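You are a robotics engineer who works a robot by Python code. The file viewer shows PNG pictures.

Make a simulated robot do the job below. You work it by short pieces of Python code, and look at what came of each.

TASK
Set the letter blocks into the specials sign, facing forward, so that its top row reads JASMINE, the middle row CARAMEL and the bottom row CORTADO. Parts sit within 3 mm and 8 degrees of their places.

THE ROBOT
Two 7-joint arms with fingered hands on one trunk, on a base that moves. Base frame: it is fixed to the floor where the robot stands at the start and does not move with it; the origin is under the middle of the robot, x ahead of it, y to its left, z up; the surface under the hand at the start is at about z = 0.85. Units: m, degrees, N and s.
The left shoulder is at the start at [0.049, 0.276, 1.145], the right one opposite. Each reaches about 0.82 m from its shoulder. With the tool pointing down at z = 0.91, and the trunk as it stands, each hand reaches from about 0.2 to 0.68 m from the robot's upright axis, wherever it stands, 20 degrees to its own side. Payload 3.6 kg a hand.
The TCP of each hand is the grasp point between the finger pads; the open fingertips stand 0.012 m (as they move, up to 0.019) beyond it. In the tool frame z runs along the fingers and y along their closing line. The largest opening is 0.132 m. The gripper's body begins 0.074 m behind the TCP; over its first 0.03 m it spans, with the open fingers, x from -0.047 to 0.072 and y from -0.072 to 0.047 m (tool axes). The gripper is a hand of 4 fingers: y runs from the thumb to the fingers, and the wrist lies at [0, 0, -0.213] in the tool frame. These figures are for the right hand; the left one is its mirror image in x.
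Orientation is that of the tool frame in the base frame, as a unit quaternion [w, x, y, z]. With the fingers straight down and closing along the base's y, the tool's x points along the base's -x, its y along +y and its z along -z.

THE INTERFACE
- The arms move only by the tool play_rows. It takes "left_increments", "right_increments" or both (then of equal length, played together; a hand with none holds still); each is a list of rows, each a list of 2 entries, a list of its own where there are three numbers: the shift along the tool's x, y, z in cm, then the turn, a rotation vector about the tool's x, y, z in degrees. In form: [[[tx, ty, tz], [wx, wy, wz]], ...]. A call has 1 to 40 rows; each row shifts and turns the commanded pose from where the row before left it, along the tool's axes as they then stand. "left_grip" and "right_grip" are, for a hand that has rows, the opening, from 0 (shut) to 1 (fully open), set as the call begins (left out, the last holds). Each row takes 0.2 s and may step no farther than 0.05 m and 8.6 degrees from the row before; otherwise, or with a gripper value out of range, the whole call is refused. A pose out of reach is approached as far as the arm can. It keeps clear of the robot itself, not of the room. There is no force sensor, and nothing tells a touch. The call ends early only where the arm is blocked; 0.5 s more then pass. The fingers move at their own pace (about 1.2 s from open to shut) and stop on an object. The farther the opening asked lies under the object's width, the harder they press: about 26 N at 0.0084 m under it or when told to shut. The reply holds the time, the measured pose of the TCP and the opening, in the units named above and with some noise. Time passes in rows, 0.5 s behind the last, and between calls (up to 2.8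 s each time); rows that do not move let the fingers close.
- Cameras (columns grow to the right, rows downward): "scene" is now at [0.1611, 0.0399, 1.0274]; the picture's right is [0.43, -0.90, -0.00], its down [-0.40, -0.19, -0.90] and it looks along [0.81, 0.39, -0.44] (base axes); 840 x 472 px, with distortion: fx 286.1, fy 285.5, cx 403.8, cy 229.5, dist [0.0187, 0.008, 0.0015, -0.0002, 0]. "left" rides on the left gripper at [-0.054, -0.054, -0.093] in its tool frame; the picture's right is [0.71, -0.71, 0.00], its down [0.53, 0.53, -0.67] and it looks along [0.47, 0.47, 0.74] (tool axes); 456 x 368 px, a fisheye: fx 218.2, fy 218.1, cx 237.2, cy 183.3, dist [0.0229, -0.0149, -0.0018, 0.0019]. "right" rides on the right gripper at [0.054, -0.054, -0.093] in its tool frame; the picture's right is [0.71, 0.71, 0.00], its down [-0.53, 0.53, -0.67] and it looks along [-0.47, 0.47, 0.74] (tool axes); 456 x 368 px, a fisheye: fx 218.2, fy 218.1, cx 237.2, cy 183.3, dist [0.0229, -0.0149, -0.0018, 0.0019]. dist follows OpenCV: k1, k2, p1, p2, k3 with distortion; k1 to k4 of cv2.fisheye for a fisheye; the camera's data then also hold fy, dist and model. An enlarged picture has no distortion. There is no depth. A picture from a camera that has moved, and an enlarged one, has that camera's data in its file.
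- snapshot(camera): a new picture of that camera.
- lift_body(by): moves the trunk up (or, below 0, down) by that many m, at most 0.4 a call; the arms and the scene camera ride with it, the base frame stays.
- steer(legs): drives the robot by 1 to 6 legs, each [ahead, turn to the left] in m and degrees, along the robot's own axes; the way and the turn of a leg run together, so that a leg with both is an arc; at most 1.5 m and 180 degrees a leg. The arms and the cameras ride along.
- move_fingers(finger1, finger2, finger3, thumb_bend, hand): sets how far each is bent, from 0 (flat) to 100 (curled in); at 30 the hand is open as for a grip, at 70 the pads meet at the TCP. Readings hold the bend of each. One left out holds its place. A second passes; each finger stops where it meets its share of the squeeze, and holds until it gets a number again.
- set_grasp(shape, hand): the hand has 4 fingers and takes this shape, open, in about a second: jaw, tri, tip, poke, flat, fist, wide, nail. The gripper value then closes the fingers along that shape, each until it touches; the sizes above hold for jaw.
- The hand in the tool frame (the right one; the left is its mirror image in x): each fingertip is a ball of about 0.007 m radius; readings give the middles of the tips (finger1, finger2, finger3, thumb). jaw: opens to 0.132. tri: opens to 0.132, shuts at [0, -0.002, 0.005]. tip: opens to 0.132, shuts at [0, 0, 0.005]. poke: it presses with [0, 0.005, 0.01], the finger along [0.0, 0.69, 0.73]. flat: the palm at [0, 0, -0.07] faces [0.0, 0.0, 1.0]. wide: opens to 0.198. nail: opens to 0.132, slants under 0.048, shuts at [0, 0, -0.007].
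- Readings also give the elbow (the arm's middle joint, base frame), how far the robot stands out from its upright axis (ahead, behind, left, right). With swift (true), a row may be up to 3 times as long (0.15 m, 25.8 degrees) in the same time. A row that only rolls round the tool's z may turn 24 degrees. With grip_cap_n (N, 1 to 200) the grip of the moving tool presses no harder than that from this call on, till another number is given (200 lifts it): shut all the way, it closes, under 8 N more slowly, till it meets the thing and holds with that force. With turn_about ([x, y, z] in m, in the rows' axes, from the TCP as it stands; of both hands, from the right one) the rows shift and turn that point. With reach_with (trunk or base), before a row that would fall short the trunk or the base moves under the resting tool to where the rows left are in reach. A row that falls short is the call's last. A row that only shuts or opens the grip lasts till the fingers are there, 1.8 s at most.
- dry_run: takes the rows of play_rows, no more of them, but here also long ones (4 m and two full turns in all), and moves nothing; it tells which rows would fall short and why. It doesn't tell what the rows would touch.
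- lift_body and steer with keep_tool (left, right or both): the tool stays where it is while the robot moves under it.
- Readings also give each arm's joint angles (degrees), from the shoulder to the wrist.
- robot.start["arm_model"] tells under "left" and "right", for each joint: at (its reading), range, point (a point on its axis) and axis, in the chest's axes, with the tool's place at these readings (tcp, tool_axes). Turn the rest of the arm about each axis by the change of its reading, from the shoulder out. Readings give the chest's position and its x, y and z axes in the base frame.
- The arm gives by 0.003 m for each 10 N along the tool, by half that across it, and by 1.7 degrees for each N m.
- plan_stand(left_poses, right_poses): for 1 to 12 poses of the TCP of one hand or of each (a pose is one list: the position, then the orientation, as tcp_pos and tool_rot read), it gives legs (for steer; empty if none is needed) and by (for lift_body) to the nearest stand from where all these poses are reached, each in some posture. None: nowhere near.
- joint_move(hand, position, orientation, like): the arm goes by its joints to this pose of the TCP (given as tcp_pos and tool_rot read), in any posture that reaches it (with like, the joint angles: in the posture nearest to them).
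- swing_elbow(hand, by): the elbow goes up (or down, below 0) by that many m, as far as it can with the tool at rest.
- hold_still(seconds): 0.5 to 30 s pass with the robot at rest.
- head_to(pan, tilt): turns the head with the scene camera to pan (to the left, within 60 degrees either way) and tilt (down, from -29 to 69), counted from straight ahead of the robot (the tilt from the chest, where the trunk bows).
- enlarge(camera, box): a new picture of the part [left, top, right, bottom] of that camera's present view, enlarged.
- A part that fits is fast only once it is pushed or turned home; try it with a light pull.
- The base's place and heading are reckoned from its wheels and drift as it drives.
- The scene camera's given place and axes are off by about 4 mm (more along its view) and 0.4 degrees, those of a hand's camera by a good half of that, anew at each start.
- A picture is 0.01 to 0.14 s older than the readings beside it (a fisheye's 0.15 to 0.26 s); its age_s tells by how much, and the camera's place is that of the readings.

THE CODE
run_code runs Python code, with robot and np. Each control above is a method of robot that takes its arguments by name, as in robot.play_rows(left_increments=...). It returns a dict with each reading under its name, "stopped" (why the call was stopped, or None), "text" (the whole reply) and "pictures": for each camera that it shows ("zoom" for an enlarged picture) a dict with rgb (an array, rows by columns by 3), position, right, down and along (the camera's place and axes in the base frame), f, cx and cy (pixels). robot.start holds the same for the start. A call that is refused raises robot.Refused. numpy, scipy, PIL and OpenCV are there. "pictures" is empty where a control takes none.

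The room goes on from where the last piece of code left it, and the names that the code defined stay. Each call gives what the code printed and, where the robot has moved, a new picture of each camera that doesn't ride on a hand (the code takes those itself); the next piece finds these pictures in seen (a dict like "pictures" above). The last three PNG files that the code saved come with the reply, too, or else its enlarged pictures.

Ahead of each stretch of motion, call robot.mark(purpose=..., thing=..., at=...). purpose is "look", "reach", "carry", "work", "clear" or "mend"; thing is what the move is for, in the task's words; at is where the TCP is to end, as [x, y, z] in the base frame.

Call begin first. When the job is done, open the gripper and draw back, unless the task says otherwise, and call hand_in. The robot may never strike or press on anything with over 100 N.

Request:
begin()

```text
The code runs in /workdir/runs/start0.
clock: 0.0
left_tcp_pos: [0.3526, 0.3402, 1.1818]
left_tool_rot: [-0.001, -0.001, 1.0, 0.0]
left_opening: 0.1319
left_shape: jaw
left_bend: [30.0, 30.0, 30.0, 30.0]
left_fingertips: [[-0.0738, -0.0003, 0.0058], [0.0001, 0.0736, 0.0055], [0.0731, -0.0003, 0.0058], [0.0001, -0.0726, 0.0046]]
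left_joint angles: [99.2, 85.7, -54.2, 108.3, -58.3, 115.2, -35.2]
left_elbow: [0.184, 0.5323, 1.2608]
right_tcp_pos: [0.4111, -0.0828, 1.1343]
right_tool_rot: [0.0, 0.0, 1.0, 0.0]
right_opening: 0.1316
right_shape: jaw
right_bend: [30.0, 30.0, 30.0, 30.0]
right_fingertips: [[0.071, 0.0003, 0.0052], [-0.0003, 0.0718, 0.0048], [-0.0721, 0.0004, 0.0047], [-0.0004, -0.0734, 0.0054]]
right_joint angles: [99.0, 36.1, -49.4, 92.3, 103.9, -115.1, -7.7]
right_elbow: [0.3472, -0.3363, 1.219]
trunk travel left (down, up): [-0.4, 0.276]
robot x, y, heading: [-0.0011, 0.0015, -0.3]
stands out: [0.491, 0.254, 0.6, 0.402]
chest position: [0.0093, -0.0004, 1.1228]
chest axes: [[0.9992, 0.0, -0.0389], [0.0, 1.0, 0.0], [0.0389, 0.0, 0.9992]]
head pan, tilt: [25.4, 26.0]
at 0 s; pictures: scene
```

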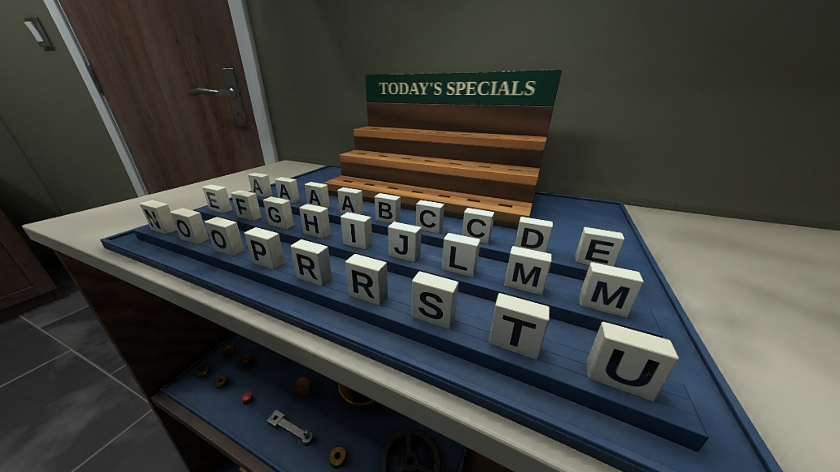

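```python
import json
print({k:(v if k not in ('pictures','text') else '...') for k,v in robot.start.items()})
from PIL import Image
p=robot.start['pictures']['scene']
print({k:v for k,v in p.items() if k!='rgb'})
for c in ['left','right']:
    r=robot.snapshot(camera=c)
    pp=r['pictures'][c]
    print({k:v for k,v in pp.items() if k!='rgb'})
    Image.fromarray(pp['rgb']).resize((912,736),Image.LANCZOS).save(f'{c}.png')
r=robot.enlarge(camera='scene',box=[310,50,590,240])
pp=r['pictures']['zoom']
print({k:v for k,v in pp.items() if k!='rgb'},pp['rgb'].shape)
Image.fromarray(pp['rgb']).save('z.png')
```

```text
{'stopped': None, 'text': '...', 'clock': 0.0, 'left_tcp_pos': [0.3526, 0.3402, 1.1818], 'left_tool_rot': [-0.001, -0.001, 1.0, 0.0], 'left_opening': 0.1319, 'left_shape': 'jaw', 'left_bend': [30.0, 30.0, 30.0, 30.0], 'left_fingertips': [[-0.0738, -0.0003, 0.0058], [0.0001, 0.0736, 0.0055], [0.0731, -0.0003, 0.0058], [0.0001, -0.0726, 0.0046]], 'left_joint angles': [99.2, 85.7, -54.2, 108.3, -58.3, 115.2, -35.2], 'left_elbow': [0.184, 0.5323, 1.2608], 'right_tcp_pos': [0.4111, -0.0828, 1.1343], 'right_tool_rot': [0.0, 0.0, 1.0, 0.0], 'right_opening': 0.1316, 'right_shape': 'jaw', 'right_bend': [30.0, 30.0, 30.0, 30.0], 'right_fingertips': [[0.071, 0.0003, 0.0052], [-0.0003, 0.0718, 0.0048], [-0.0721, 0.0004, 0.0047], [-0.0004, -0.0734, 0.0054]], 'right_joint angles': [99.0, 36.1, -49.4, 92.3, 103.9, -115.1, -7.7], 'right_elbow': [0.3472, -0.3363, 1.219], 'trunk travel left (down, up)': [-0.4, 0.276], 'robot x, y, heading': [-0.0011, 0.0015, -0.3], 'stands out': [0.491, 0.254, 0.6, 0.402], 'chest position': [0.0093, -0.0004, 1.1228], 'chest axes': [[0.9992, 0.0, -0.0389], [0.0, 1.0, 0.0], [0.0389, 0.0, 0.9992]], 'head pan, tilt': [25.4, 26.0], 'pictures': '...',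 'arm_model': {'left': {'at': [99.18, 85.73, -54.19, 108.32, -58.32, 115.23, -35.21], 'range': [[-66.0, 170.0], [-23.0, 147.0], [-147.0, 147.0], [2.0, 144.0], [-164.0, 164.0], [-115.0, 115.0], [-172.0, 172.0]], 'point': [[0.019, 0.2145, 0.0015], [0.0388, 0.2757, 0.0238], [0.0726, 0.3573, 0.0548], [0.1704, 0.5334, 0.144], [0.2328, 0.485, 0.1996], [0.3317, 0.3403, 0.287], [0.3338, 0.3403, 0.2321]], 'axis': [[0.0003, -0.9553, -0.2956], [-0.1604, -0.2918, 0.9429], [-0.3608, -0.8719, -0.3312], [0.6677, 0.0065, -0.7444], [-0.5048, 0.7389, -0.4463], [0.8163, 0.5768, 0.0317], [-0.0389, 0.0001, 0.9992]], 'slides': [False, False, False, False, False, False, False], 'tcp': [0.34, 0.3402, 0.0743], 'tool_axes': [[-0.9992, -0.0002, -0.0389], [-0.0002, 1.0, -0.0001], [0.0389, -0.0001, -0.9992]]}, 'right': {'at': [98.97, 36.12, -49.42, 92.25, 103.92, -115.1, -7.71], 'range': [[-66.0, 170.0], [-23.0, 147.0], [-147.0, 147.0], [2.0, 144.0], [-164.0, 164.0], [-115.0, 115.0], [-172.0, 172.0]], 'point': [[0.019, -0.2146, 0.0015], [0.0388, -0.2758, 0.0237], [0.1262, -0.3007, 0.0459], [0.3344, -0.333, 0.1106], [0.3714, -0.257, 0.1575], [0.3919, -0.0813, 0.2415], [0.3941, -0.0813, 0.1865]], 'axis': [[-0.0003, -0.9554, 0.2955], [0.1567, -0.2919, -0.9435], [0.9342, -0.2663, 0.2376], [-0.3276, -0.3759, 0.8668], [0.1047, 0.8974, 0.4287], [0.9902, -0.134, 0.0386], [0.039, 0.0, -0.9992]], 'slides': [False, False, False, False, False, False, False], 'tcp': [0.4002, -0.0813, 0.0287], 'tool_axes': [[-0.9992, -0.0002, -0.039], [-0.0002, 1.0, 0.0], [0.039, 0.0, -0.9992]]}}}
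{'position': array([0.1611, 0.0399, 1.0274]), 'right': array([ 4.293e-01, -9.032e-01, -3.000e-04]), 'down': array([-0.3966, -0.1881, -0.8985]), 'along': array([ 0.8115,  0.3858, -0.4389]), 'f': 286.1, 'cx': 403.8, 'cy': 229.5, 'fy': 285.5, 'dist': array([ 0.0187,  0.008 ,  0.0015, -0.0002,  0.    ]), 'model': 'radial', 'age_s': 0.021}
{'position': array([0.4067, 0.2867, 1.2757]), 'right': array([-0.7064, -0.7079,  0.0021]), 'down': array([-0.5256,  0.5265,  0.6681]), 'along': array([-0.474 ,  0.4709, -0.7441]), 'f': 218.2, 'cx': 237.2, 'cy': 183.3, 'fy': 218.1, 'dist': array([ 0.0229, -0.0149, -0.0018,  0.0019]), 'model': 'fisheye', 'age_s': 0.18}
{'position': array([ 0.3573, -0.1343,  1.2288]), 'right': array([-0.707 ,  0.7072,  0.0011]), 'down': array([0.5266, 0.5254, 0.6683]), 'along': array([ 0.472 ,  0.473 , -0.7439]), 'f': 218.2, 'cx': 237.2, 'cy': 183.3, 'fy': 218.1, 'dist': array([ 0.0229, -0.0149, -0.0018,  0.0019]), 'model': 'fisheye', 'age_s': 0.201}
{'position': array([0.1611, 0.0399, 1.0274]), 'right': array([ 4.293e-01, -9.032e-01, -3.000e-04]), 'down': array([-0.3966, -0.1881, -0.8985]), 'along': array([ 0.8115,  0.3858, -0.4389]), 'f': 717.1, 'cx': 305.9, 'cy': 448.0, 'age_s': 0.021} (475, 840, 3)
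at 0 s; pictures: left.png, right.png, z.png
```

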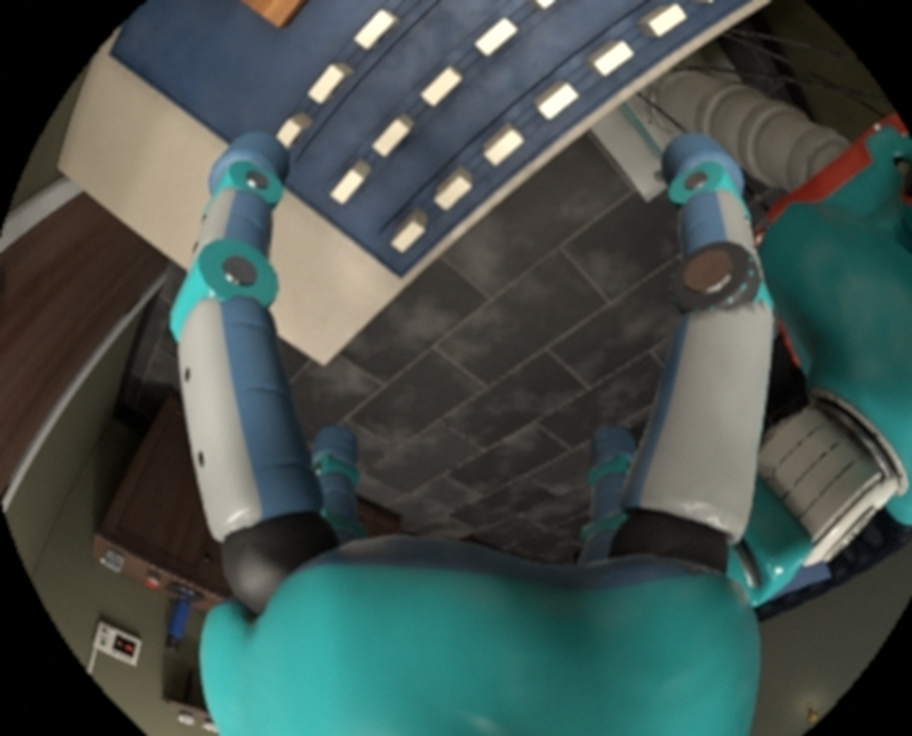

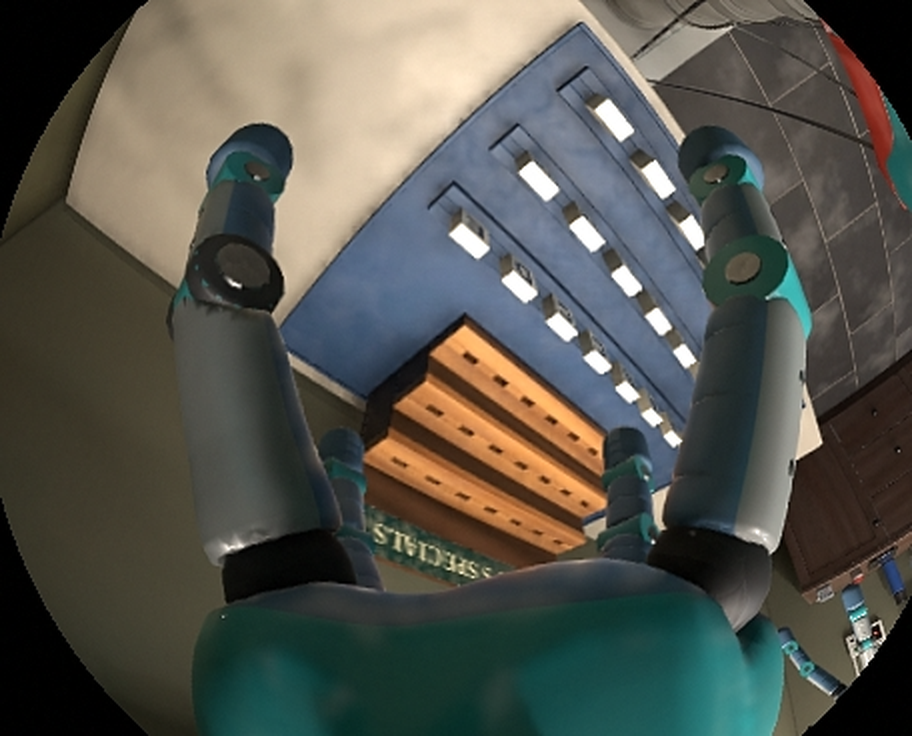

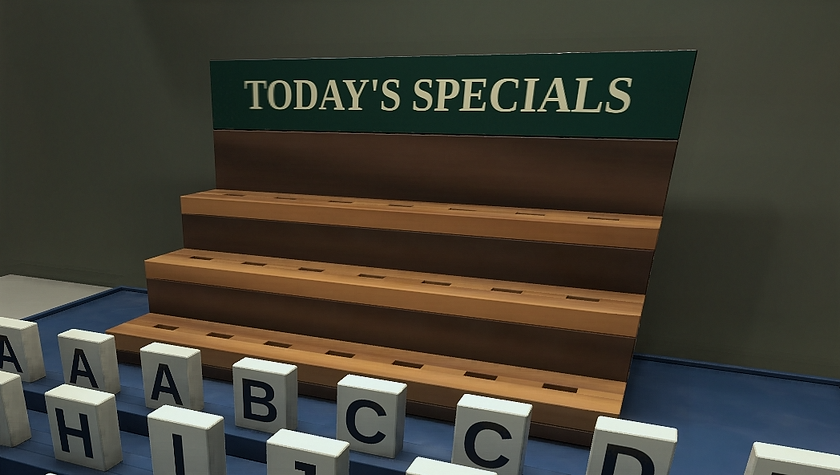

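```python
def zoom(cam,box,name):
    r=robot.enlarge(camera=cam,box=box)
    pp=r['pictures']['zoom']
    Image.fromarray(pp['rgb']).save(name)
    return pp
Z1=zoom('scene',[480,200,720,440],'z1.png')
Z2=zoom('scene',[110,150,350,300],'z2.png')
Z3=zoom('scene',[290,170,530,340],'z3.png')
for z in (Z1,Z2,Z3): print(z['f'],z['cx'],z['cy'],z['rgb'].shape)
```

```text
572.9 37.8 59.1 (475, 840, 3)
904.6 956.9 251.7 (475, 840, 3)
799.3 402.7 166.6 (475, 840, 3)
at 0 s; pictures: z1.png, z2.png, z3.png
```

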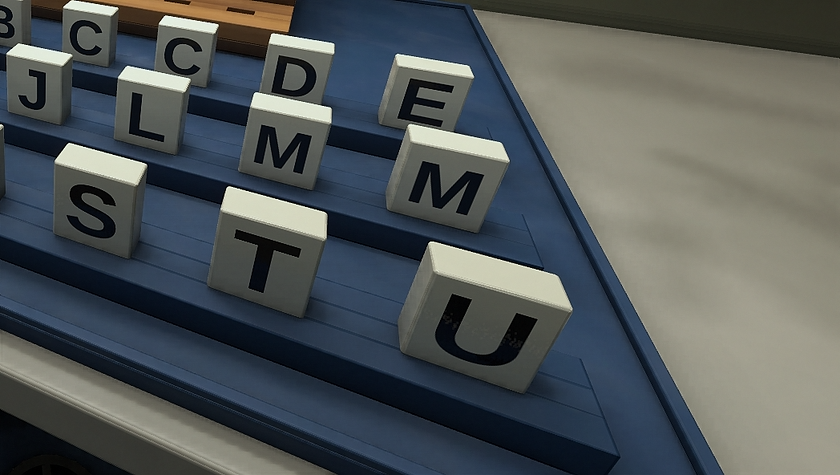

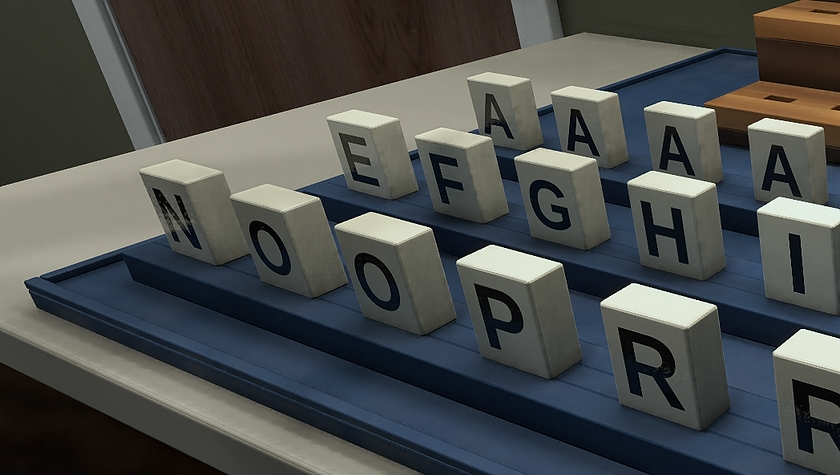

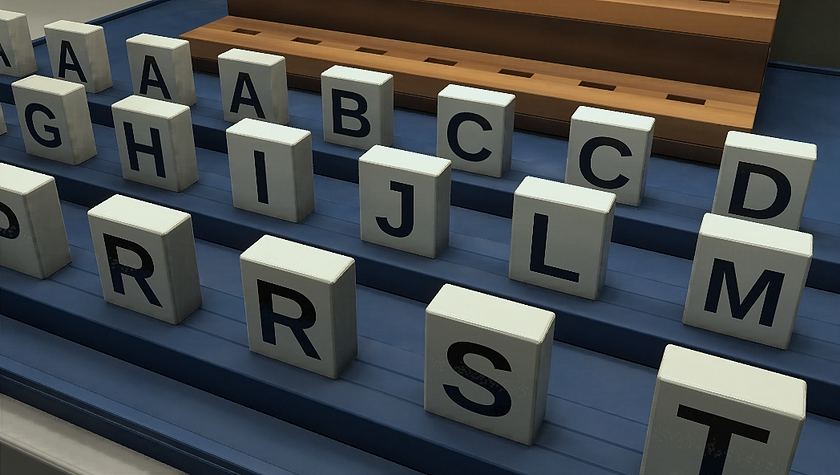

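```python
import cv2
def proj(p,X):
    X=np.atleast_2d(np.array(X,float))-p['position']
    x=X@p['right'];y=X@p['down'];z=X@p['along']
    fy=p.get('fy',p['f'])
    m=p.get('model')
    if m=='fisheye':
        r=np.hypot(x,y);th=np.arctan2(r,z);k=p['dist']
        td=th*(1+k[0]*th**2+k[1]*th**4+k[2]*th**6+k[3]*th**8)
        u=td*x/np.maximum(r,1e-9);v=td*y/np.maximum(r,1e-9)
    elif m=='radial':
        a=x/z;b=y/z;r2=a*a+b*b;k1,k2,p1,p2,k3=p['dist']
        s=1+k1*r2+k2*r2**2+k3*r2**3
        u=a*s+2*p1*a*b+p2*(r2+2*a*a);v=b*s+p1*(r2+2*b*b)+2*p2*a*b
    else: u=x/z;v=y/z
    return np.stack([p['f']*u+p['cx'],fy*v+p['cy']],1)
def ray(p,uv):
    uv=np.atleast_2d(np.array(uv,float));fy=p.get('fy',p['f'])
    K=np.array([[p['f'],0,p['cx']],[0,fy,p['cy']],[0,0,1.]])
    m=p.get('model')
    if m=='fisheye':
        u=(uv[:,0]-p['cx'])/p['f'];v=(uv[:,1]-p['cy'])/fy
        td=np.hypot(u,v);th=td.copy();k=p['dist']
        for _ in range(30): th=td/(1+k[0]*th**2+k[1]*th**4+k[2]*th**6+k[3]*th**8)
        d=np.stack([np.sin(th)*u/np.maximum(td,1e-9),np.sin(th)*v/np.maximum(td,1e-9),np.cos(th)],1)
    elif m=='radial':
        n=cv2.undistortPoints(uv.reshape(-1,1,2),K,np.array(p['dist'])).reshape(-1,2);d=np.c_[n,np.ones(len(n))]
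    else: d=np.c_[(uv[:,0]-p['cx'])/p['f'],(uv[:,1]-p['cy'])/fy,np.ones(len(uv))]
    d=d@np.array([p['right'],p['down'],p['along']])
    return d/np.linalg.norm(d,axis=1,keepdims=True)
def onz(p,uv,z):
    d=ray(p,uv);t=(z-p['position'][2])/d[:,2];return p['position']+d*t[:,None]
def tri(obs):
    A=np.zeros((3,3));b=np.zeros(3)
    for p,uv in obs:
        d=ray(p,uv)[0];M=np.eye(3)-np.outer(d,d);A+=M;b+=M@p['position']
    X=np.linalg.solve(A,b)
    return X,[float(np.linalg.norm(proj(p,X)[0]-uv).round(1)) for p,uv in obs]
np.set_printoptions(precision=4,suppress=True,linewidth=150)
R1=zoom('right',[170,150,320,290],'r1.png')
R2=zoom('right',[210,20,360,160],'r2.png')
S1=zoom('scene',[440,120,580,230],'s1.png')
for z in (R1,R2,S1): print({k:v for k,v in z.items() if k!='rgb'},z['rgb'].shape)
```

```text
{'position': array([ 0.3573, -0.1343,  1.2288]), 'right': array([-0.707 ,  0.7072,  0.0011]), 'down': array([0.5266, 0.5254, 0.6683]), 'along': array([ 0.472 ,  0.473 , -0.7439]), 'f': 586.3, 'cx': 201.9, 'cy': 111.4, 'age_s': 0.201} (456, 456, 3)
{'position': array([ 0.3573, -0.1343,  1.2288]), 'right': array([-0.707 ,  0.7072,  0.0011]), 'down': array([0.5266, 0.5254, 0.6683]), 'along': array([ 0.472 ,  0.473 , -0.7439]), 'f': 474.5, 'cx': 73.6, 'cy': 507.0, 'age_s': 0.201} (456, 456, 3)
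{'position': array([0.1611, 0.0399, 1.0274]), 'right': array([ 0.4293, -0.9032, -0.0003]), 'down': array([-0.3966, -0.1881, -0.8985]), 'along': array([ 0.8115,  0.3858, -0.4389]), 'f': 1233.1, 'cx': -34.9, 'cy': 472.3, 'age_s': 0.021} (475, 840, 3)
at 0 s; pictures: r1.png, r2.png, s1.png
```

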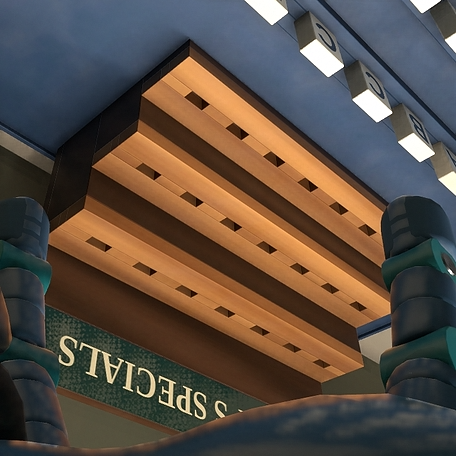

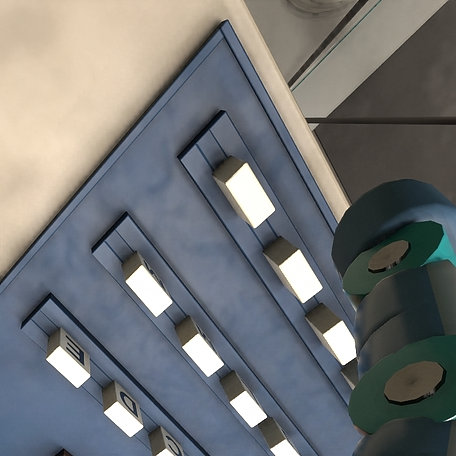

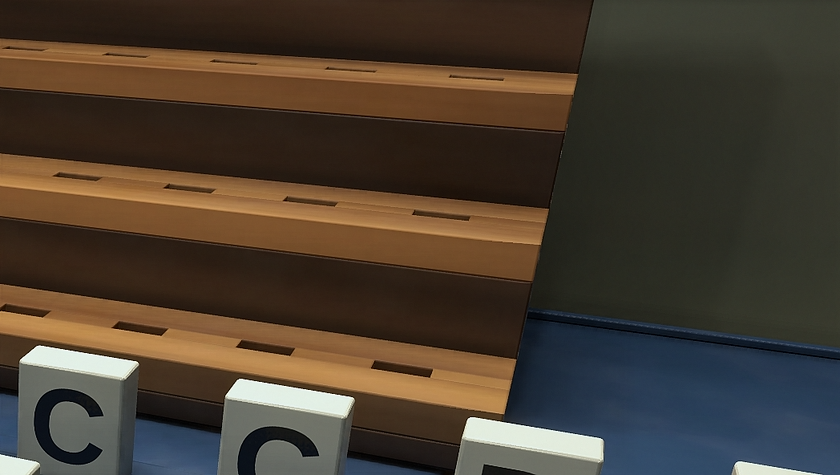

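```python
Zs=zoom('scene',[310,50,590,240],'z.png')
for n,a,b in [('b7',(402,369),(197,101)),('b6',(265,348),(237,131)),('b5',(140,328),(274,159)),('m7',(441,215),(149,171)),('m6',(310,201),(192,199)),('m5',(189,188),(231,224)),('t7',(476,77),(98,243)),('t6',(350,70),(145,268)),('t5',(233,62),(186,291)),('corner b',(510,390),(189,54)),('corner m',(541,245),(137,131)),('corner t',(574,95),(83,208))]:
    print(n,tri([(S1,a),(R1,b)]))
for n,a,b in [('b1',(167,327),(366,229)),('m1',(200,258),(358,306)),('t1',(238,194),(322,363))]:
    print(n,tri([(Zs,a),(R1,b)]))
for n,a,b in [('U',(500,276),(249,195)),('T',(275,206),(299,275)),('M2',(456,144),(150,291)),('E',(433,67),(68,366))]:
    print(n,tri([(Z1,a),(R2,b)]))
```

```text
b7 (array([0.5735, 0.0754, 0.8783]), [6.8, 2.9])
b6 (array([0.5733, 0.1215, 0.8787]), [6.6, 2.8])
b5 (array([0.5728, 0.1672, 0.8796]), [7.5, 3.2])
m7 (array([0.6264, 0.0753, 0.9185]), [6.5, 3.0])
m6 (array([0.6263, 0.1216, 0.919 ]), [7.4, 3.4])
m5 (array([0.6261, 0.1677, 0.9195]), [7.5, 3.5])
t7 (array([0.6812, 0.075 , 0.9584]), [5.5, 2.7])
t6 (array([0.6802, 0.1218, 0.9589]), [7.2, 3.6])
t5 (array([0.6811, 0.1685, 0.9593]), [7.3, 3.6])
corner b (array([0.5424, 0.0387, 0.8861]), [3.6, 1.4])
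corner m (array([0.6007, 0.041 , 0.9179]), [6.4, 2.8])
corner t (array([0.6553, 0.0406, 0.958 ]), [6.8, 3.3])
b1 (array([0.585 , 0.3454, 0.8669]), [16.8, 12.3])
m1 (array([0.6267, 0.3531, 0.9204]), [4.9, 3.9])
t1 (array([0.6761, 0.3473, 0.9628]), [6.3, 5.3])
U (array([ 0.3205, -0.0265,  0.9036]), [4.3, 1.8])
T (array([0.3209, 0.0328, 0.9064]), [2.4, 1.1])
M2 (array([ 0.3942, -0.026 ,  0.9023]), [0.1, 0.1])
E (array([ 0.4699, -0.0271,  0.901 ]), [0.4, 0.3])
at 0 s; pictures: z.png
```

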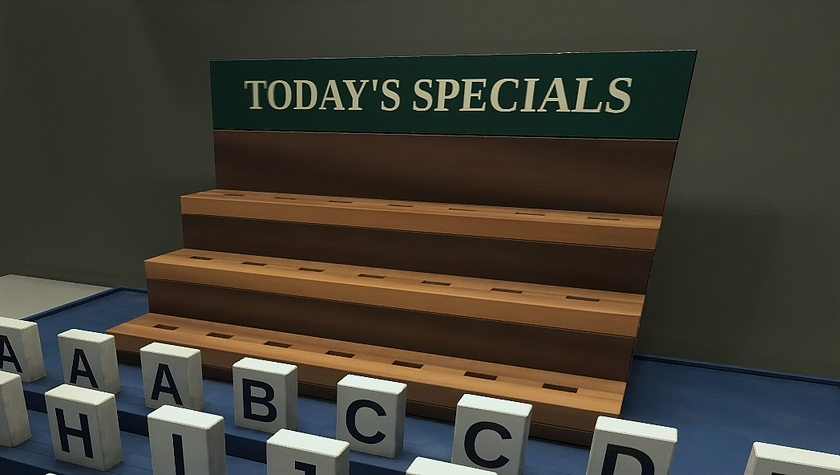

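```python
H1=zoom('right',[375,270,456,368],'h1.png')
R3=zoom('right',[172,170,242,270],'r3.png')
S2=zoom('scene',[490,55,600,235],'s2.png')
for z in (H1,R3,S2): print({k:v for k,v in z.items() if k!='rgb'},z['rgb'].shape)
```

```text
{'position': array([ 0.3573, -0.1343,  1.2288]), 'right': array([-0.707 ,  0.7072,  0.0011]), 'down': array([0.5266, 0.5254, 0.6683]), 'along': array([ 0.472 ,  0.473 , -0.7439]), 'f': 275.0, 'cx': -134.0, 'cy': -134.0, 'age_s': 0.201} (456, 456, 3)
{'position': array([ 0.3573, -0.1343,  1.2288]), 'right': array([-0.707 ,  0.7072,  0.0011]), 'down': array([0.5266, 0.5254, 0.6683]), 'along': array([ 0.472 ,  0.473 , -0.7439]), 'f': 922.5, 'cx': 366.7, 'cy': 57.9, 'age_s': 0.201} (456, 456, 3)
{'position': array([0.1611, 0.0399, 1.0274]), 'right': array([ 0.4293, -0.9032, -0.0003]), 'down': array([-0.3966, -0.1881, -0.8985]), 'along': array([ 0.8115,  0.3858, -0.4389]), 'f': 758.0, 'cx': 49.3, 'cy': 460.0, 'age_s': 0.021} (475, 840, 3)
at 0 s; pictures: h1.png, r3.png, s2.png
```

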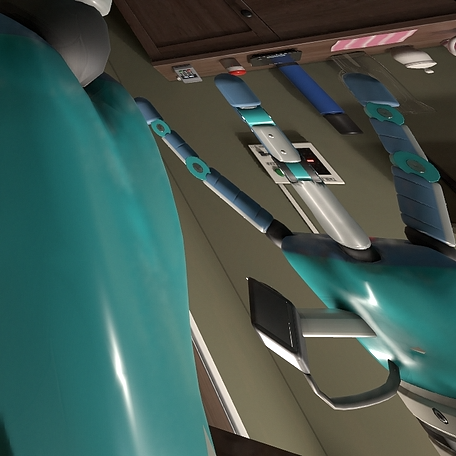

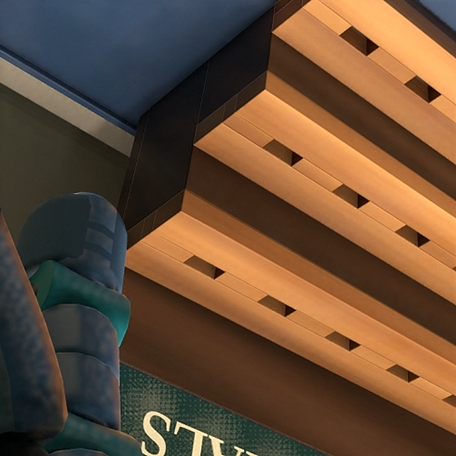

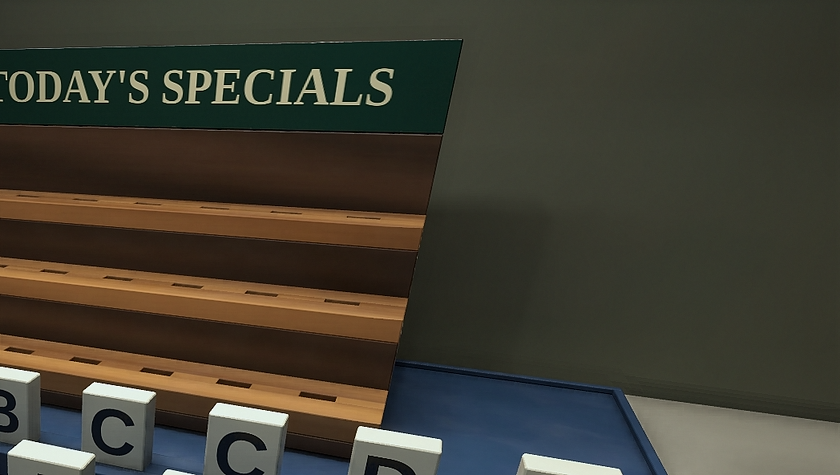

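```python
def grid(p,name,step=50,scale=1,crop=None):
    im=p['rgb'].copy() if isinstance(p,dict) else p.copy()
    x0=y0=0
    if crop: x0,y0,x1,y1=crop; im=im[y0:y1,x0:x1]
    im=cv2.resize(im,None,fx=scale,fy=scale,interpolation=cv2.INTER_CUBIC)
    im=(255*(im/255.)**0.7).astype(np.uint8)
    h,w=im.shape[:2]
    for x in range((x0//step+1)*step,x0+int(w/scale),step):
        X=int((x-x0+0.5)*scale); cv2.line(im,(X,0),(X,8),(255,0,0),1); cv2.putText(im,str(x),(X-10,20),0,0.4,(255,255,0),1)
        for y in range((y0//step+1)*step,y0+int(h/scale),step):
            Y=int((y-y0+0.5)*scale); cv2.drawMarker(im,(X,Y),(255,0,0),0,5,1)
    for y in range((y0//step+1)*step,y0+int(h/scale),step):
        Y=int((y-y0+0.5)*scale); cv2.line(im,(0,Y),(8,Y),(255,0,0),1); cv2.putText(im,str(y),(10,Y+4),0,0.4,(255,255,0),1)
    Image.fromarray(im).save(name)
SA=zoom('scene',[440,160,580,238],'a.png')
SB=zoom('scene',[315,115,455,193],'b.png')
grid(SA,'a.png',scale=1.5);grid(SB,'b.png',scale=1.5);grid(R1,'c.png',scale=2.5)
```

```text
at 0 s; pictures: a.png, b.png, c.png
```

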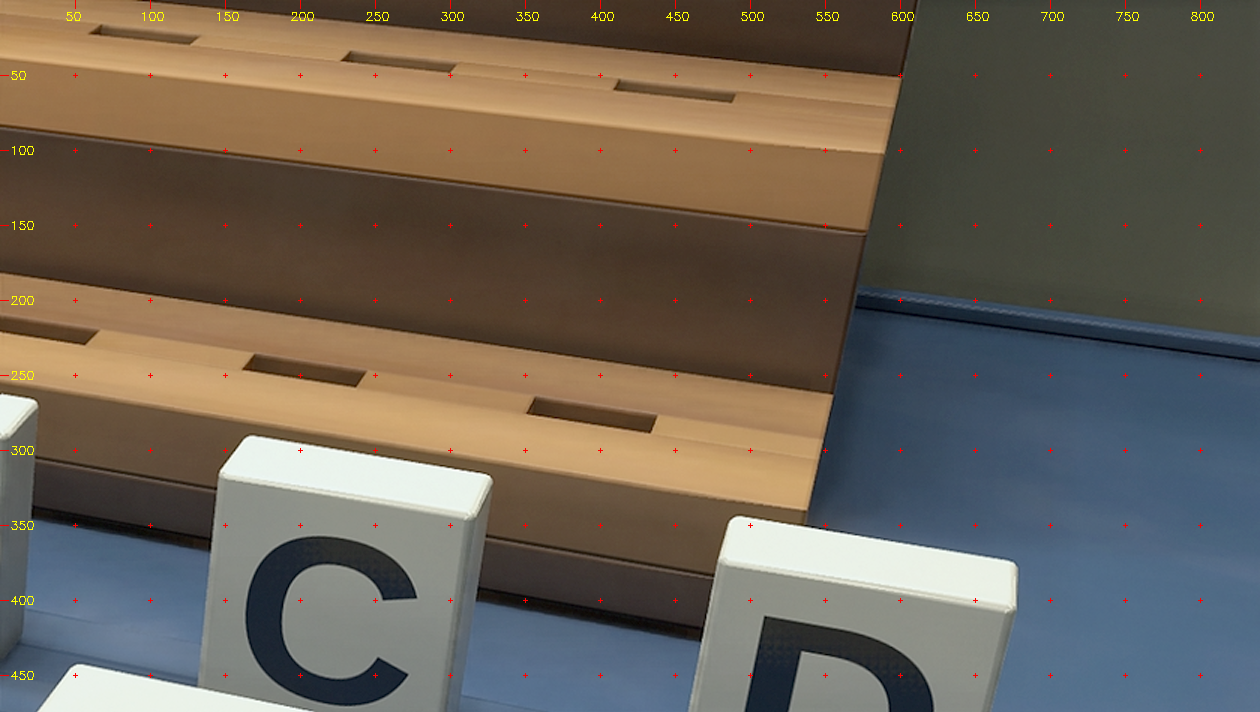

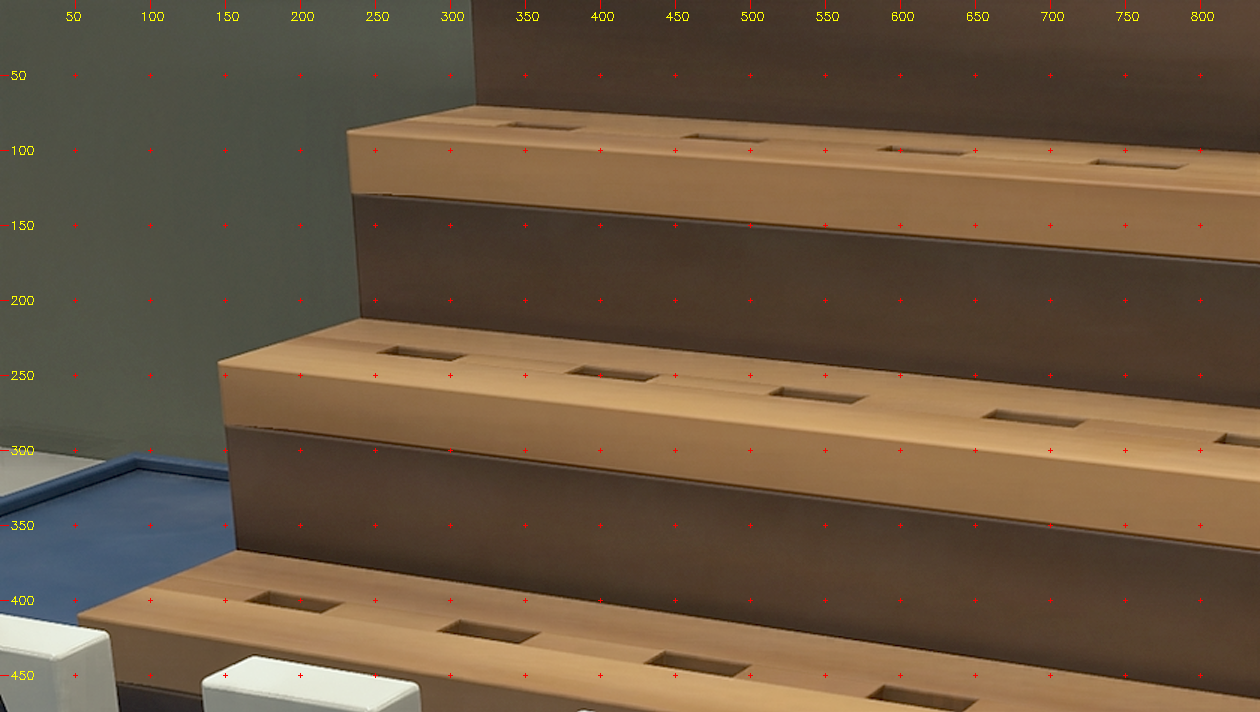

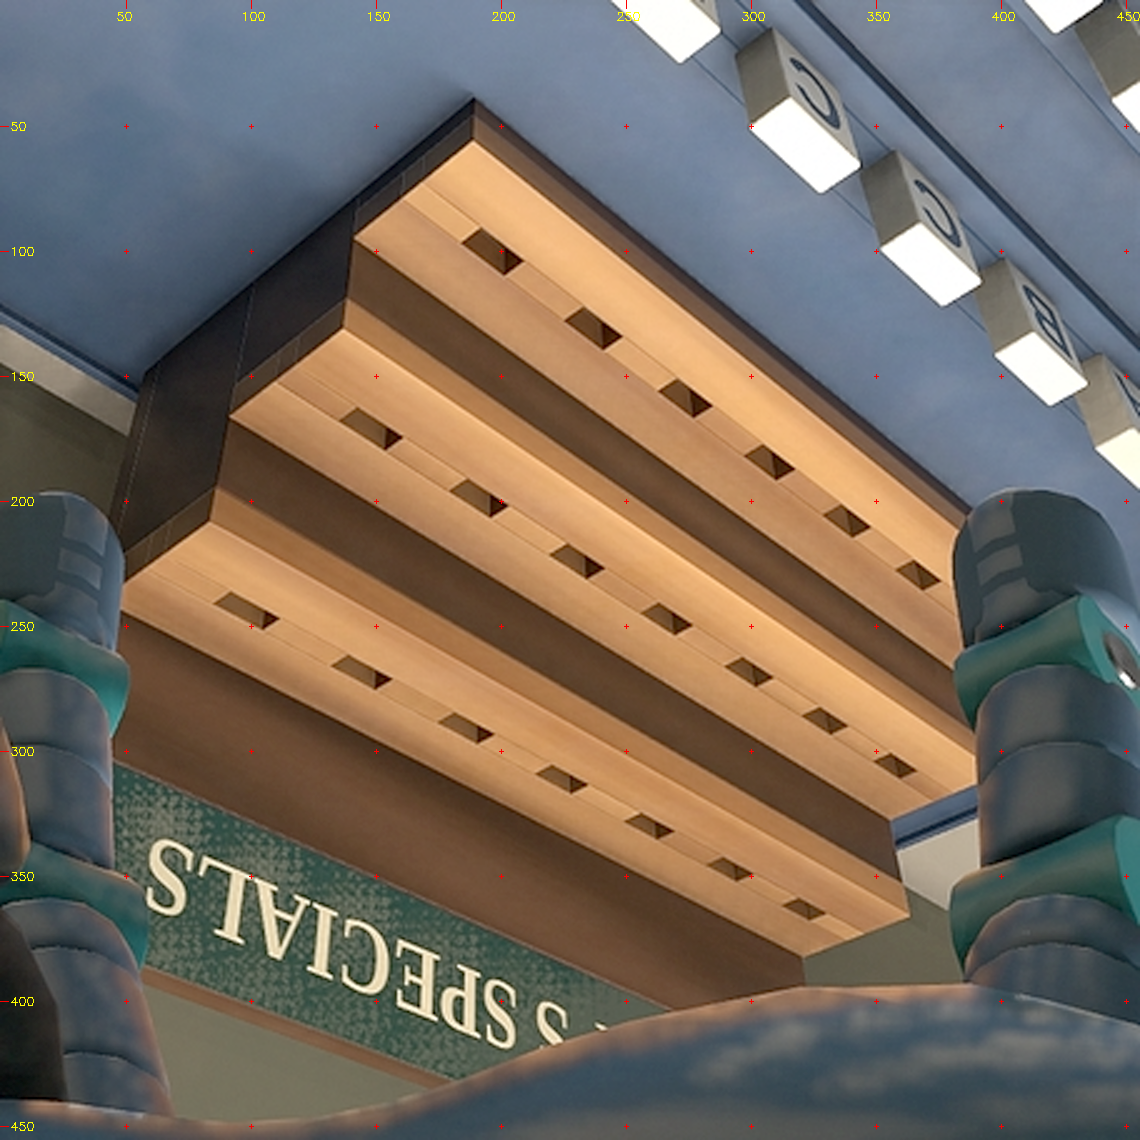

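```python
from scipy.optimize import least_squares
from scipy.spatial.transform import Rotation as Rot
def adj(p,d):
    # d: 6 offsets in the camera's own axes (m, rad)
    q=dict(p);C=np.array([p['right'],p['down'],p['along']]).T
    U,_,Vt=np.linalg.svd(C);C=U@Vt
    q['position']=p['position']+C@d[:3];C2=C@Rot.from_rotvec(d[3:]).as_matrix()
    q['right'],q['down'],q['along']=C2.T
    return q
def spt(s,row,col,kind):
    x0,y0,z0,yaw,pit,D,H,F,W,Hb=s
    if kind=='slot': l=[row*D,(3-col)*pit,row*H]
    elif kind=='f': l=[row*D-F,col*W,row*H]
    elif kind=='b': l=[row*D-F+D,col*W,row*H]
    elif kind=='top': l=[3*D-F,col*W,2*H+Hb]
    c,sn=np.cos(yaw),np.sin(yaw)
    return np.array([x0+c*l[0]-sn*l[1],y0+sn*l[0]+c*l[1],z0+l[2]])
obs=[]
def add(p,cam,sc,L):
    for a,uv in L: obs.append((p,cam,a,np.array(uv)/sc-0.5*(1-1/sc)))
add(SA,0,1.5,[((0,6,'slot'),(592,415)),((0,5,'slot'),(304,371)),((1,6,'slot'),(674,91)),((1,5,'slot'),(398,62)),((1,4,'slot'),(144,35)),((0,-1,'b'),(833,394)),((0,-1,'f'),(808,511)),((1,-1,'b'),(900,76)),((1,-1,'f'),(884,154))])
add(SB,0,1.5,[((0,0,'slot'),(294,602)),((0,1,'slot'),(489,632)),((0,2,'slot'),(698,664)),((0,3,'slot'),(922,698)),((1,0,'slot'),(422,354)),((1,1,'slot'),(613,374)),((1,2,'slot'),(817,396)),((1,3,'slot'),(1034,418)),((2,0,'slot'),(538,126)),((2,1,'slot'),(725,138)),((2,2,'slot'),(924,151)),((2,3,'slot'),(1138,164)),((0,1,'f'),(77,614)),((0,1,'b'),(237,549)),((1,1,'f'),(218,362)),((1,1,'b'),(360,318)),((2,1,'f'),(346,130)),((2,1,'b'),(476,105))])
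add(Zs,0,1,[((0,1,'top'),(210,61)),((0,-1,'top'),(697,50))])
add(R1,1,2.5,[((0,6,'slot'),(492,251)),((0,5,'slot'),(593,328)),((0,4,'slot'),(686,398)),((0,3,'slot'),(770,462)),((0,2,'slot'),(847,521)),((0,1,'slot'),(918,575)),((1,6,'slot'),(371,428)),((1,5,'slot'),(479,497)),((1,4,'slot'),(577,561)),((1,3,'slot'),(666,619)),((1,2,'slot'),(749,672)),((1,1,'slot'),(825,721)),((1,0,'slot'),(895,766)),((2,6,'slot'),(247,610)),((2,5,'slot'),(362,672)),((2,4,'slot'),(467,728)),((2,3,'slot'),(562,779)),((2,2,'slot'),(650,826)),((2,1,'slot'),(730,869)),((2,0,'slot'),(804,909)),((0,-1,'f'),(473,139)),((0,-1,'b'),(354,238)),((1,-1,'f'),(342,328)),((1,-1,'b'),(230,415)),((2,-1,'f'),(210,521)),((2,1,'f'),(910,916)),((2,1,'b'),(803,957)),((1,1,'b'),(890,821))])
def res(v):
    s=v[:10];cs=[v[10:16],v[16:22]];r=[]
    for p,c,a,uv in obs: r+=list((proj(adj(p,cs[c]),spt(s,*a))[0]-uv)/0.5)
    r+=list(cs[0]/np.array([.003,.003,.005,.005,.005,.005]))+list(cs[1]/np.array([.0016,.0016,.0025,.003,.003,.003]))
    return np.array(r)
v0=np.r_[0.573,0.214,0.879,0,0.046,0.054,0.04,0.027,0.173,0.1,np.zeros(12)]
o=least_squares(res,v0,x_scale=0.01);print(o.x[:10],o.x[10:16],o.x[16:],np.abs(o.fun).max(),o.fun.std())
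sg=o.x[:10];cS=o.x[10:16];cR=o.x[16:22]
```

```text
[ 0.5719  0.2131  0.8795 -0.0043  0.0465  0.0527  0.0404  0.0258  0.1738  0.0963] [-0.0028 -0.0033 -0.0082 -0.006   0.0005 -0.0002] [-0.0009 -0.0008  0.0023  0.0045  0.0002  0.    ] 3.8361564822116634 0.8358700810387162
at 0 s; pictures: none, as the robot has not moved
```

```python
A=adj(SA,cS);B=adj(R1,cR)
f=lambda uv,sc:np.array(uv)/sc-0.5*(1-1/sc)
for n,a,b in [('back right',(494,476),(749,127)),('front right',(475,520),(785,103)),('front left',(218,478),(860,163)),('back left',(243,436),(821,192))]:
    print(n,tri([(A,f(a,1.5)),(B,f(b,2.5))]))
SU=zoom('scene',[570,310,710,420],'u.png');grid(SU,'a.png',scale=1.5)
RU=zoom('right',[265,25,335,95],'u.png');grid(RU,'b.png',scale=2.5)
```

```text
back right (array([0.4758, 0.0763, 0.9047]), [0.2, 0.0])
front right (array([0.4643, 0.077 , 0.9036]), [3.3, 0.9])
front left (array([0.4623, 0.1083, 0.9037]), [0.8, 0.2])
back left (array([0.4758, 0.1085, 0.9044]), [1.3, 0.4])
at 0 s; pictures: a.png, u.png, b.png
```

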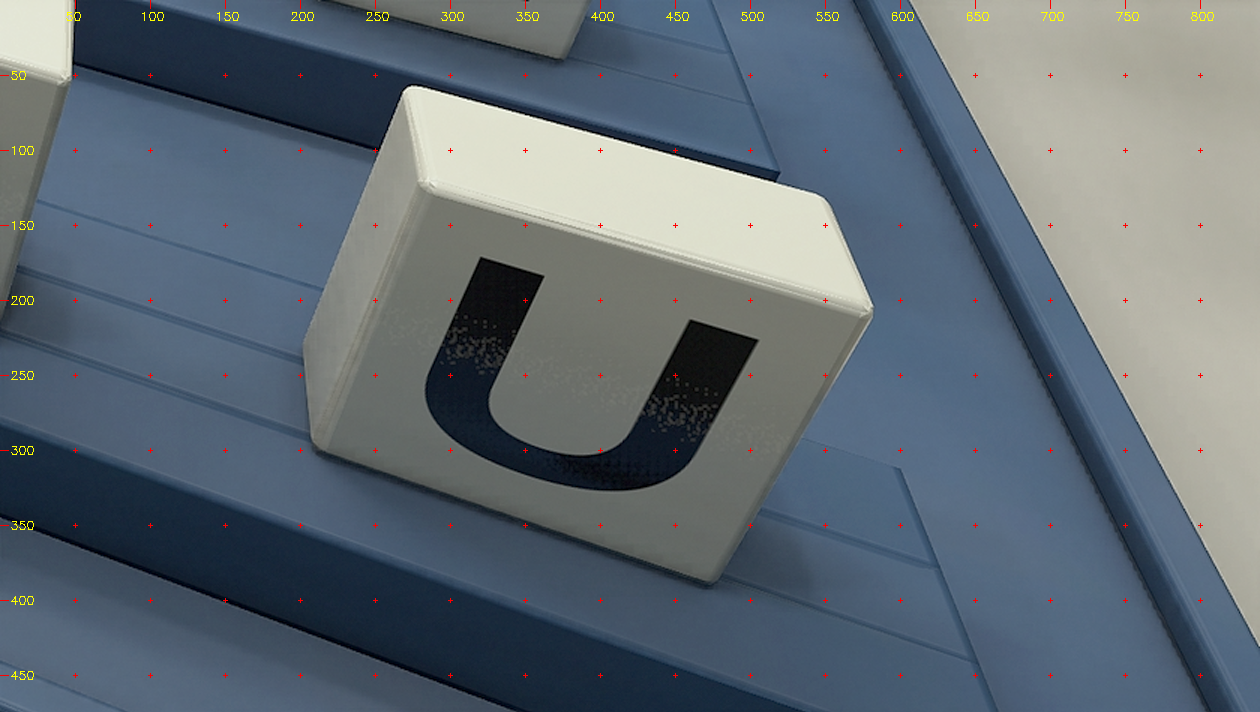

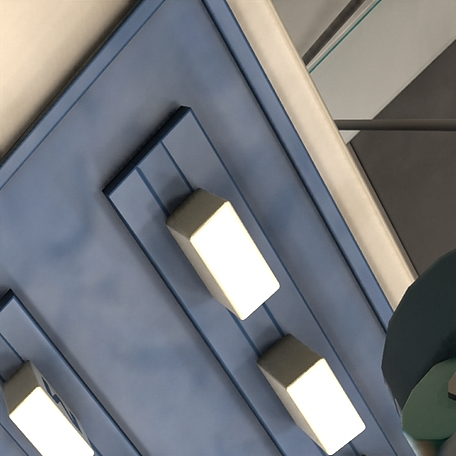

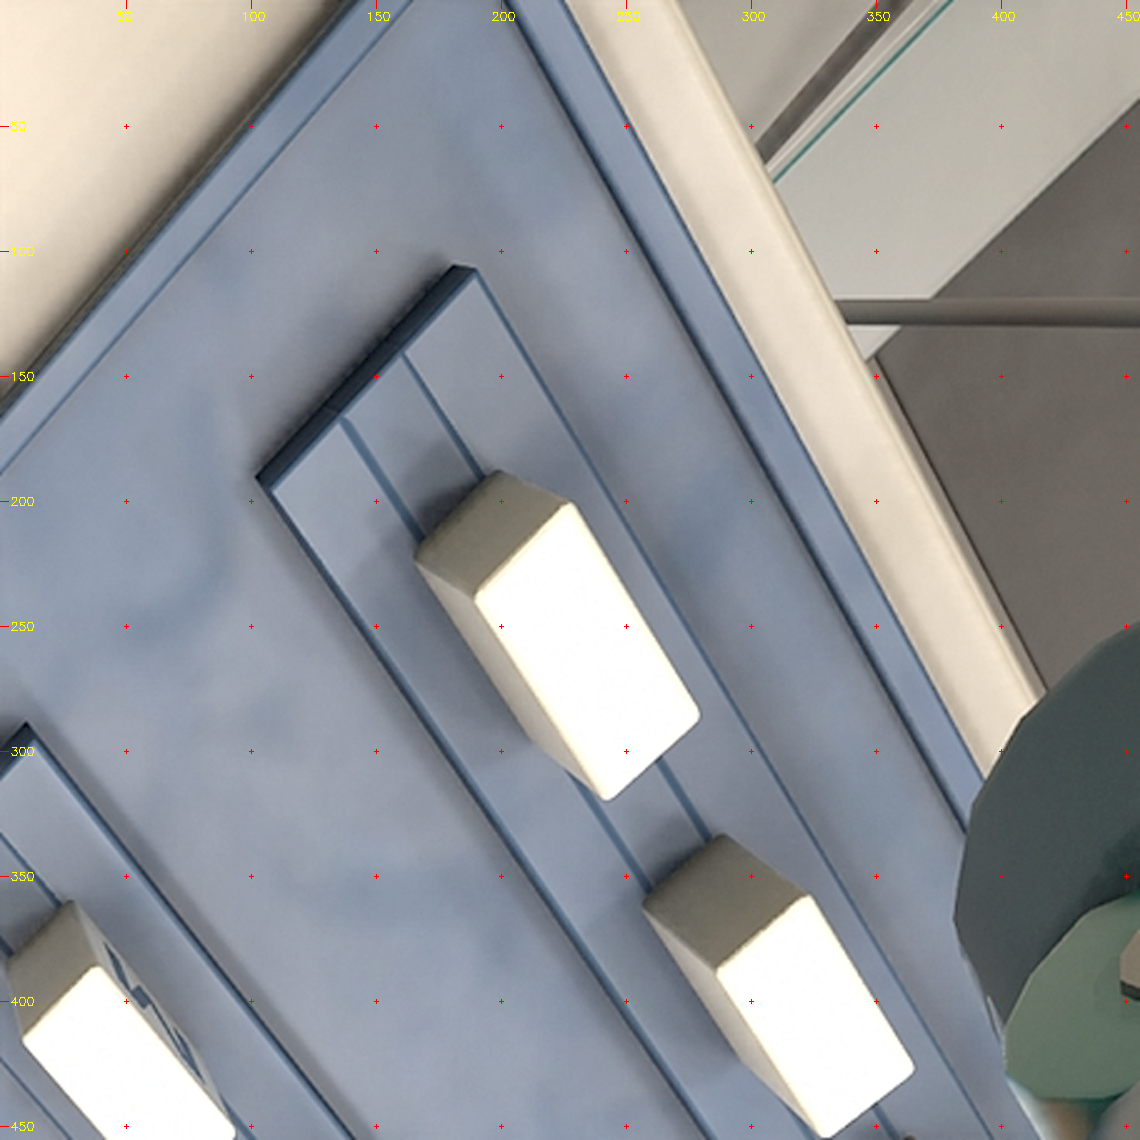

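```python
def Rlean(th,yaw=0.):
    c,s=np.cos(np.radians(th)),np.sin(np.radians(th))
    return Rot.from_euler('z',yaw,degrees=True).as_matrix()@np.array([[0,1,0],[c,0,s],[s,0,-c]]).T
def q_of(R):
    q=Rot.from_matrix(R).as_quat();return [float(q[3]),float(q[0]),float(q[1]),float(q[2])]
def R_of(q): return Rot.from_quat([q[1],q[2],q[3],q[0]]).as_matrix()
def inc(p0,R0,p1,R1):
    return [[float(v) for v in R0.T@(np.array(p1)-p0)*100],[float(v) for v in Rot.from_matrix(R0.T@R1).as_rotvec(degrees=True)]]
st=robot.start
pL=np.array(st['left_tcp_pos']);RL=R_of(st['left_tool_rot'])
for th in (15,):
    pts=[[0.32,0.453,0.897],[0.32,0.033,0.897],[0.47,-0.027,0.897],[0.395,-0.027,0.897],[0.47,0.453,0.897],[0.572,0.075,0.91],[0.572,0.353,0.91],[0.678,0.075,0.99],[0.678,0.353,0.99],[0.678,0.075,1.02]]
    r=robot.plan_stand(left_poses=[p+q_of(Rlean(th)) for p in pts]);print(th,r['text'])
    for p in pts:
        r=robot.dry_run(left_increments=[inc(pL,RL,p,Rlean(th))]);print(p,r['text'])
L1=zoom('left',[130,0,280,150],'l1.png')
```

```text
15 legs: [[0.0, -45.0], [-0.1061, 0.0], [0.0, -15.0]]
by: 0.2
[0.32, 0.453, 0.897] every row is in reach
left fingertips at the last pose, as now bent (base frame): [[0.321, 0.38, 0.894], [0.391, 0.453, 0.913], [0.321, 0.526, 0.894], [0.251, 0.453, 0.875]]
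[0.32, 0.033, 0.897] every row is in reach
left fingertips at the last pose, as now bent (base frame): [[0.32, -0.04, 0.894], [0.391, 0.033, 0.913], [0.32, 0.106, 0.894], [0.25, 0.033, 0.875]]
[0.47, -0.027, 0.897] left hand would fall short: row 1 (row 1: the arm would meet the other arm; short by 0.091 m and 18.0 degrees; the last pose is in reach with the trunk moved by 0.05 m; with reach_with the robot looks for a place from which the rows are in reach)
left fingertips at the last pose, as now bent (base frame): [[0.47, -0.1, 0.894], [0.541, -0.027, 0.913], [0.47, 0.046, 0.894], [0.4, -0.027, 0.875]]
[0.395, -0.027, 0.897] every row is in reach
left fingertips at the last pose, as now bent (base frame): [[0.395, -0.1, 0.894], [0.466, -0.027, 0.913], [0.395, 0.046, 0.894], [0.325, -0.027, 0.875]]
[0.47, 0.453, 0.897] every row is in reach
left fingertips at the last pose, as now bent (base frame): [[0.471, 0.38, 0.894], [0.541, 0.453, 0.913], [0.471, 0.526, 0.894], [0.401, 0.453, 0.875]]
[0.572, 0.075, 0.91] every row is in reach
left fingertips at the last pose, as now bent (base frame): [[0.572, 0.002, 0.907], [0.643, 0.075, 0.926], [0.572, 0.148, 0.907], [0.502, 0.075, 0.888]]
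[0.572, 0.353, 0.91] every row is in reach
left fingertips at the last pose, as now bent (base frame): [[0.573, 0.28, 0.907], [0.643, 0.353, 0.926], [0.573, 0.426, 0.907], [0.502, 0.353, 0.888]]
[0.678, 0.075, 0.99] left hand would fall short: row 1 (row 1: the arm is stretched; short by 0.01 m and 2.0 degrees; no clear posture reaches the last pose from here; it does with the base 0.1 m ahead and 0.0 to the left; it does with the tool turned by [0.0, -15.0, 0.0] degrees about the base axes; with reach_with the robot looks for a place from which the rows are in reach)
left fingertips at the last pose, as now bent (base frame): [[0.678, 0.001, 0.987], [0.749, 0.074, 1.006], [0.678, 0.147, 0.987], [0.608, 0.075, 0.968]]
[0.678, 0.353, 0.99] every row is in reach
left fingertips at the last pose, as now bent (base frame): [[0.679, 0.279, 0.987], [0.749, 0.352, 1.006], [0.679, 0.425, 0.987], [0.608, 0.353, 0.968]]
[0.678, 0.075, 1.02] left hand would fall short: row 1 (row 1: the arm is stretched; short by 0.015 m and 3.0 degrees; no clear posture reaches the last pose from here; it does with the base 0.1 m ahead and 0.0 to the left; it does with the tool turned by [0.0, -30.0, 0.0] degrees about the base axes; with reach_with the robot looks for a place from which the rows are in reach)
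left fingertips at the last pose, as now bent (base frame): [[0.678, 0.001, 1.017], [0.749, 0.074, 1.036], [0.678, 0.147, 1.017], [0.608, 0.075, 0.998]]
at 0 s; pictures: scene, l1.png
```

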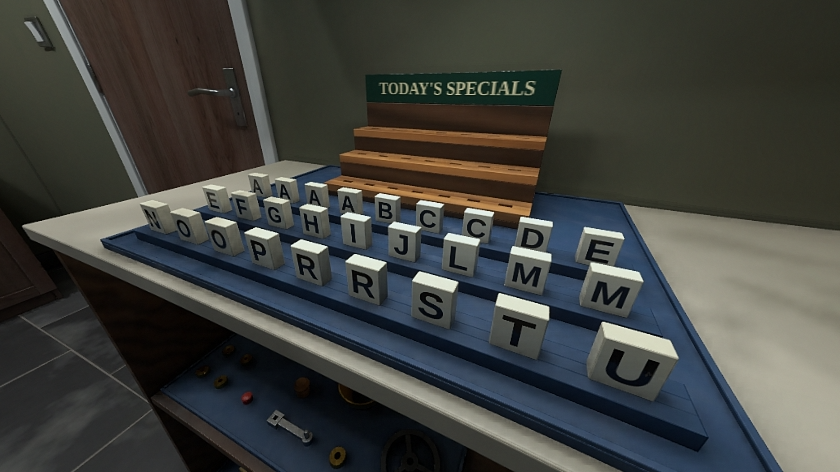

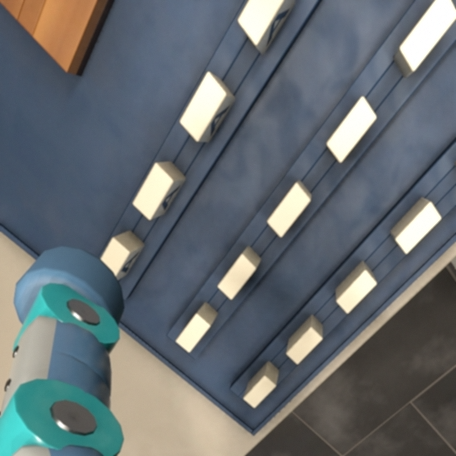

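```python
L2=zoom('left',[270,0,440,170],'l2.png')
R4=zoom('right',[290,0,456,166],'r4.png')
grid(L2,'a.png',scale=2);grid(R4,'b.png',scale=2)
S0=robot.start['pictures']['scene']
print(onz(adj(S0,cS),[(23,227),(300,360),(540,468),(626,205),(283,160)],0.85))
```

```text
[[ 0.269   0.6872  0.85  ]
 [ 0.257   0.1747  0.85  ]
 [ 0.2615  0.01    0.85  ]
 [ 0.7413 -0.1062  0.85  ]
 [ 0.7437  0.697   0.85  ]]
at 0 s; pictures: r4.png, a.png, b.png
```

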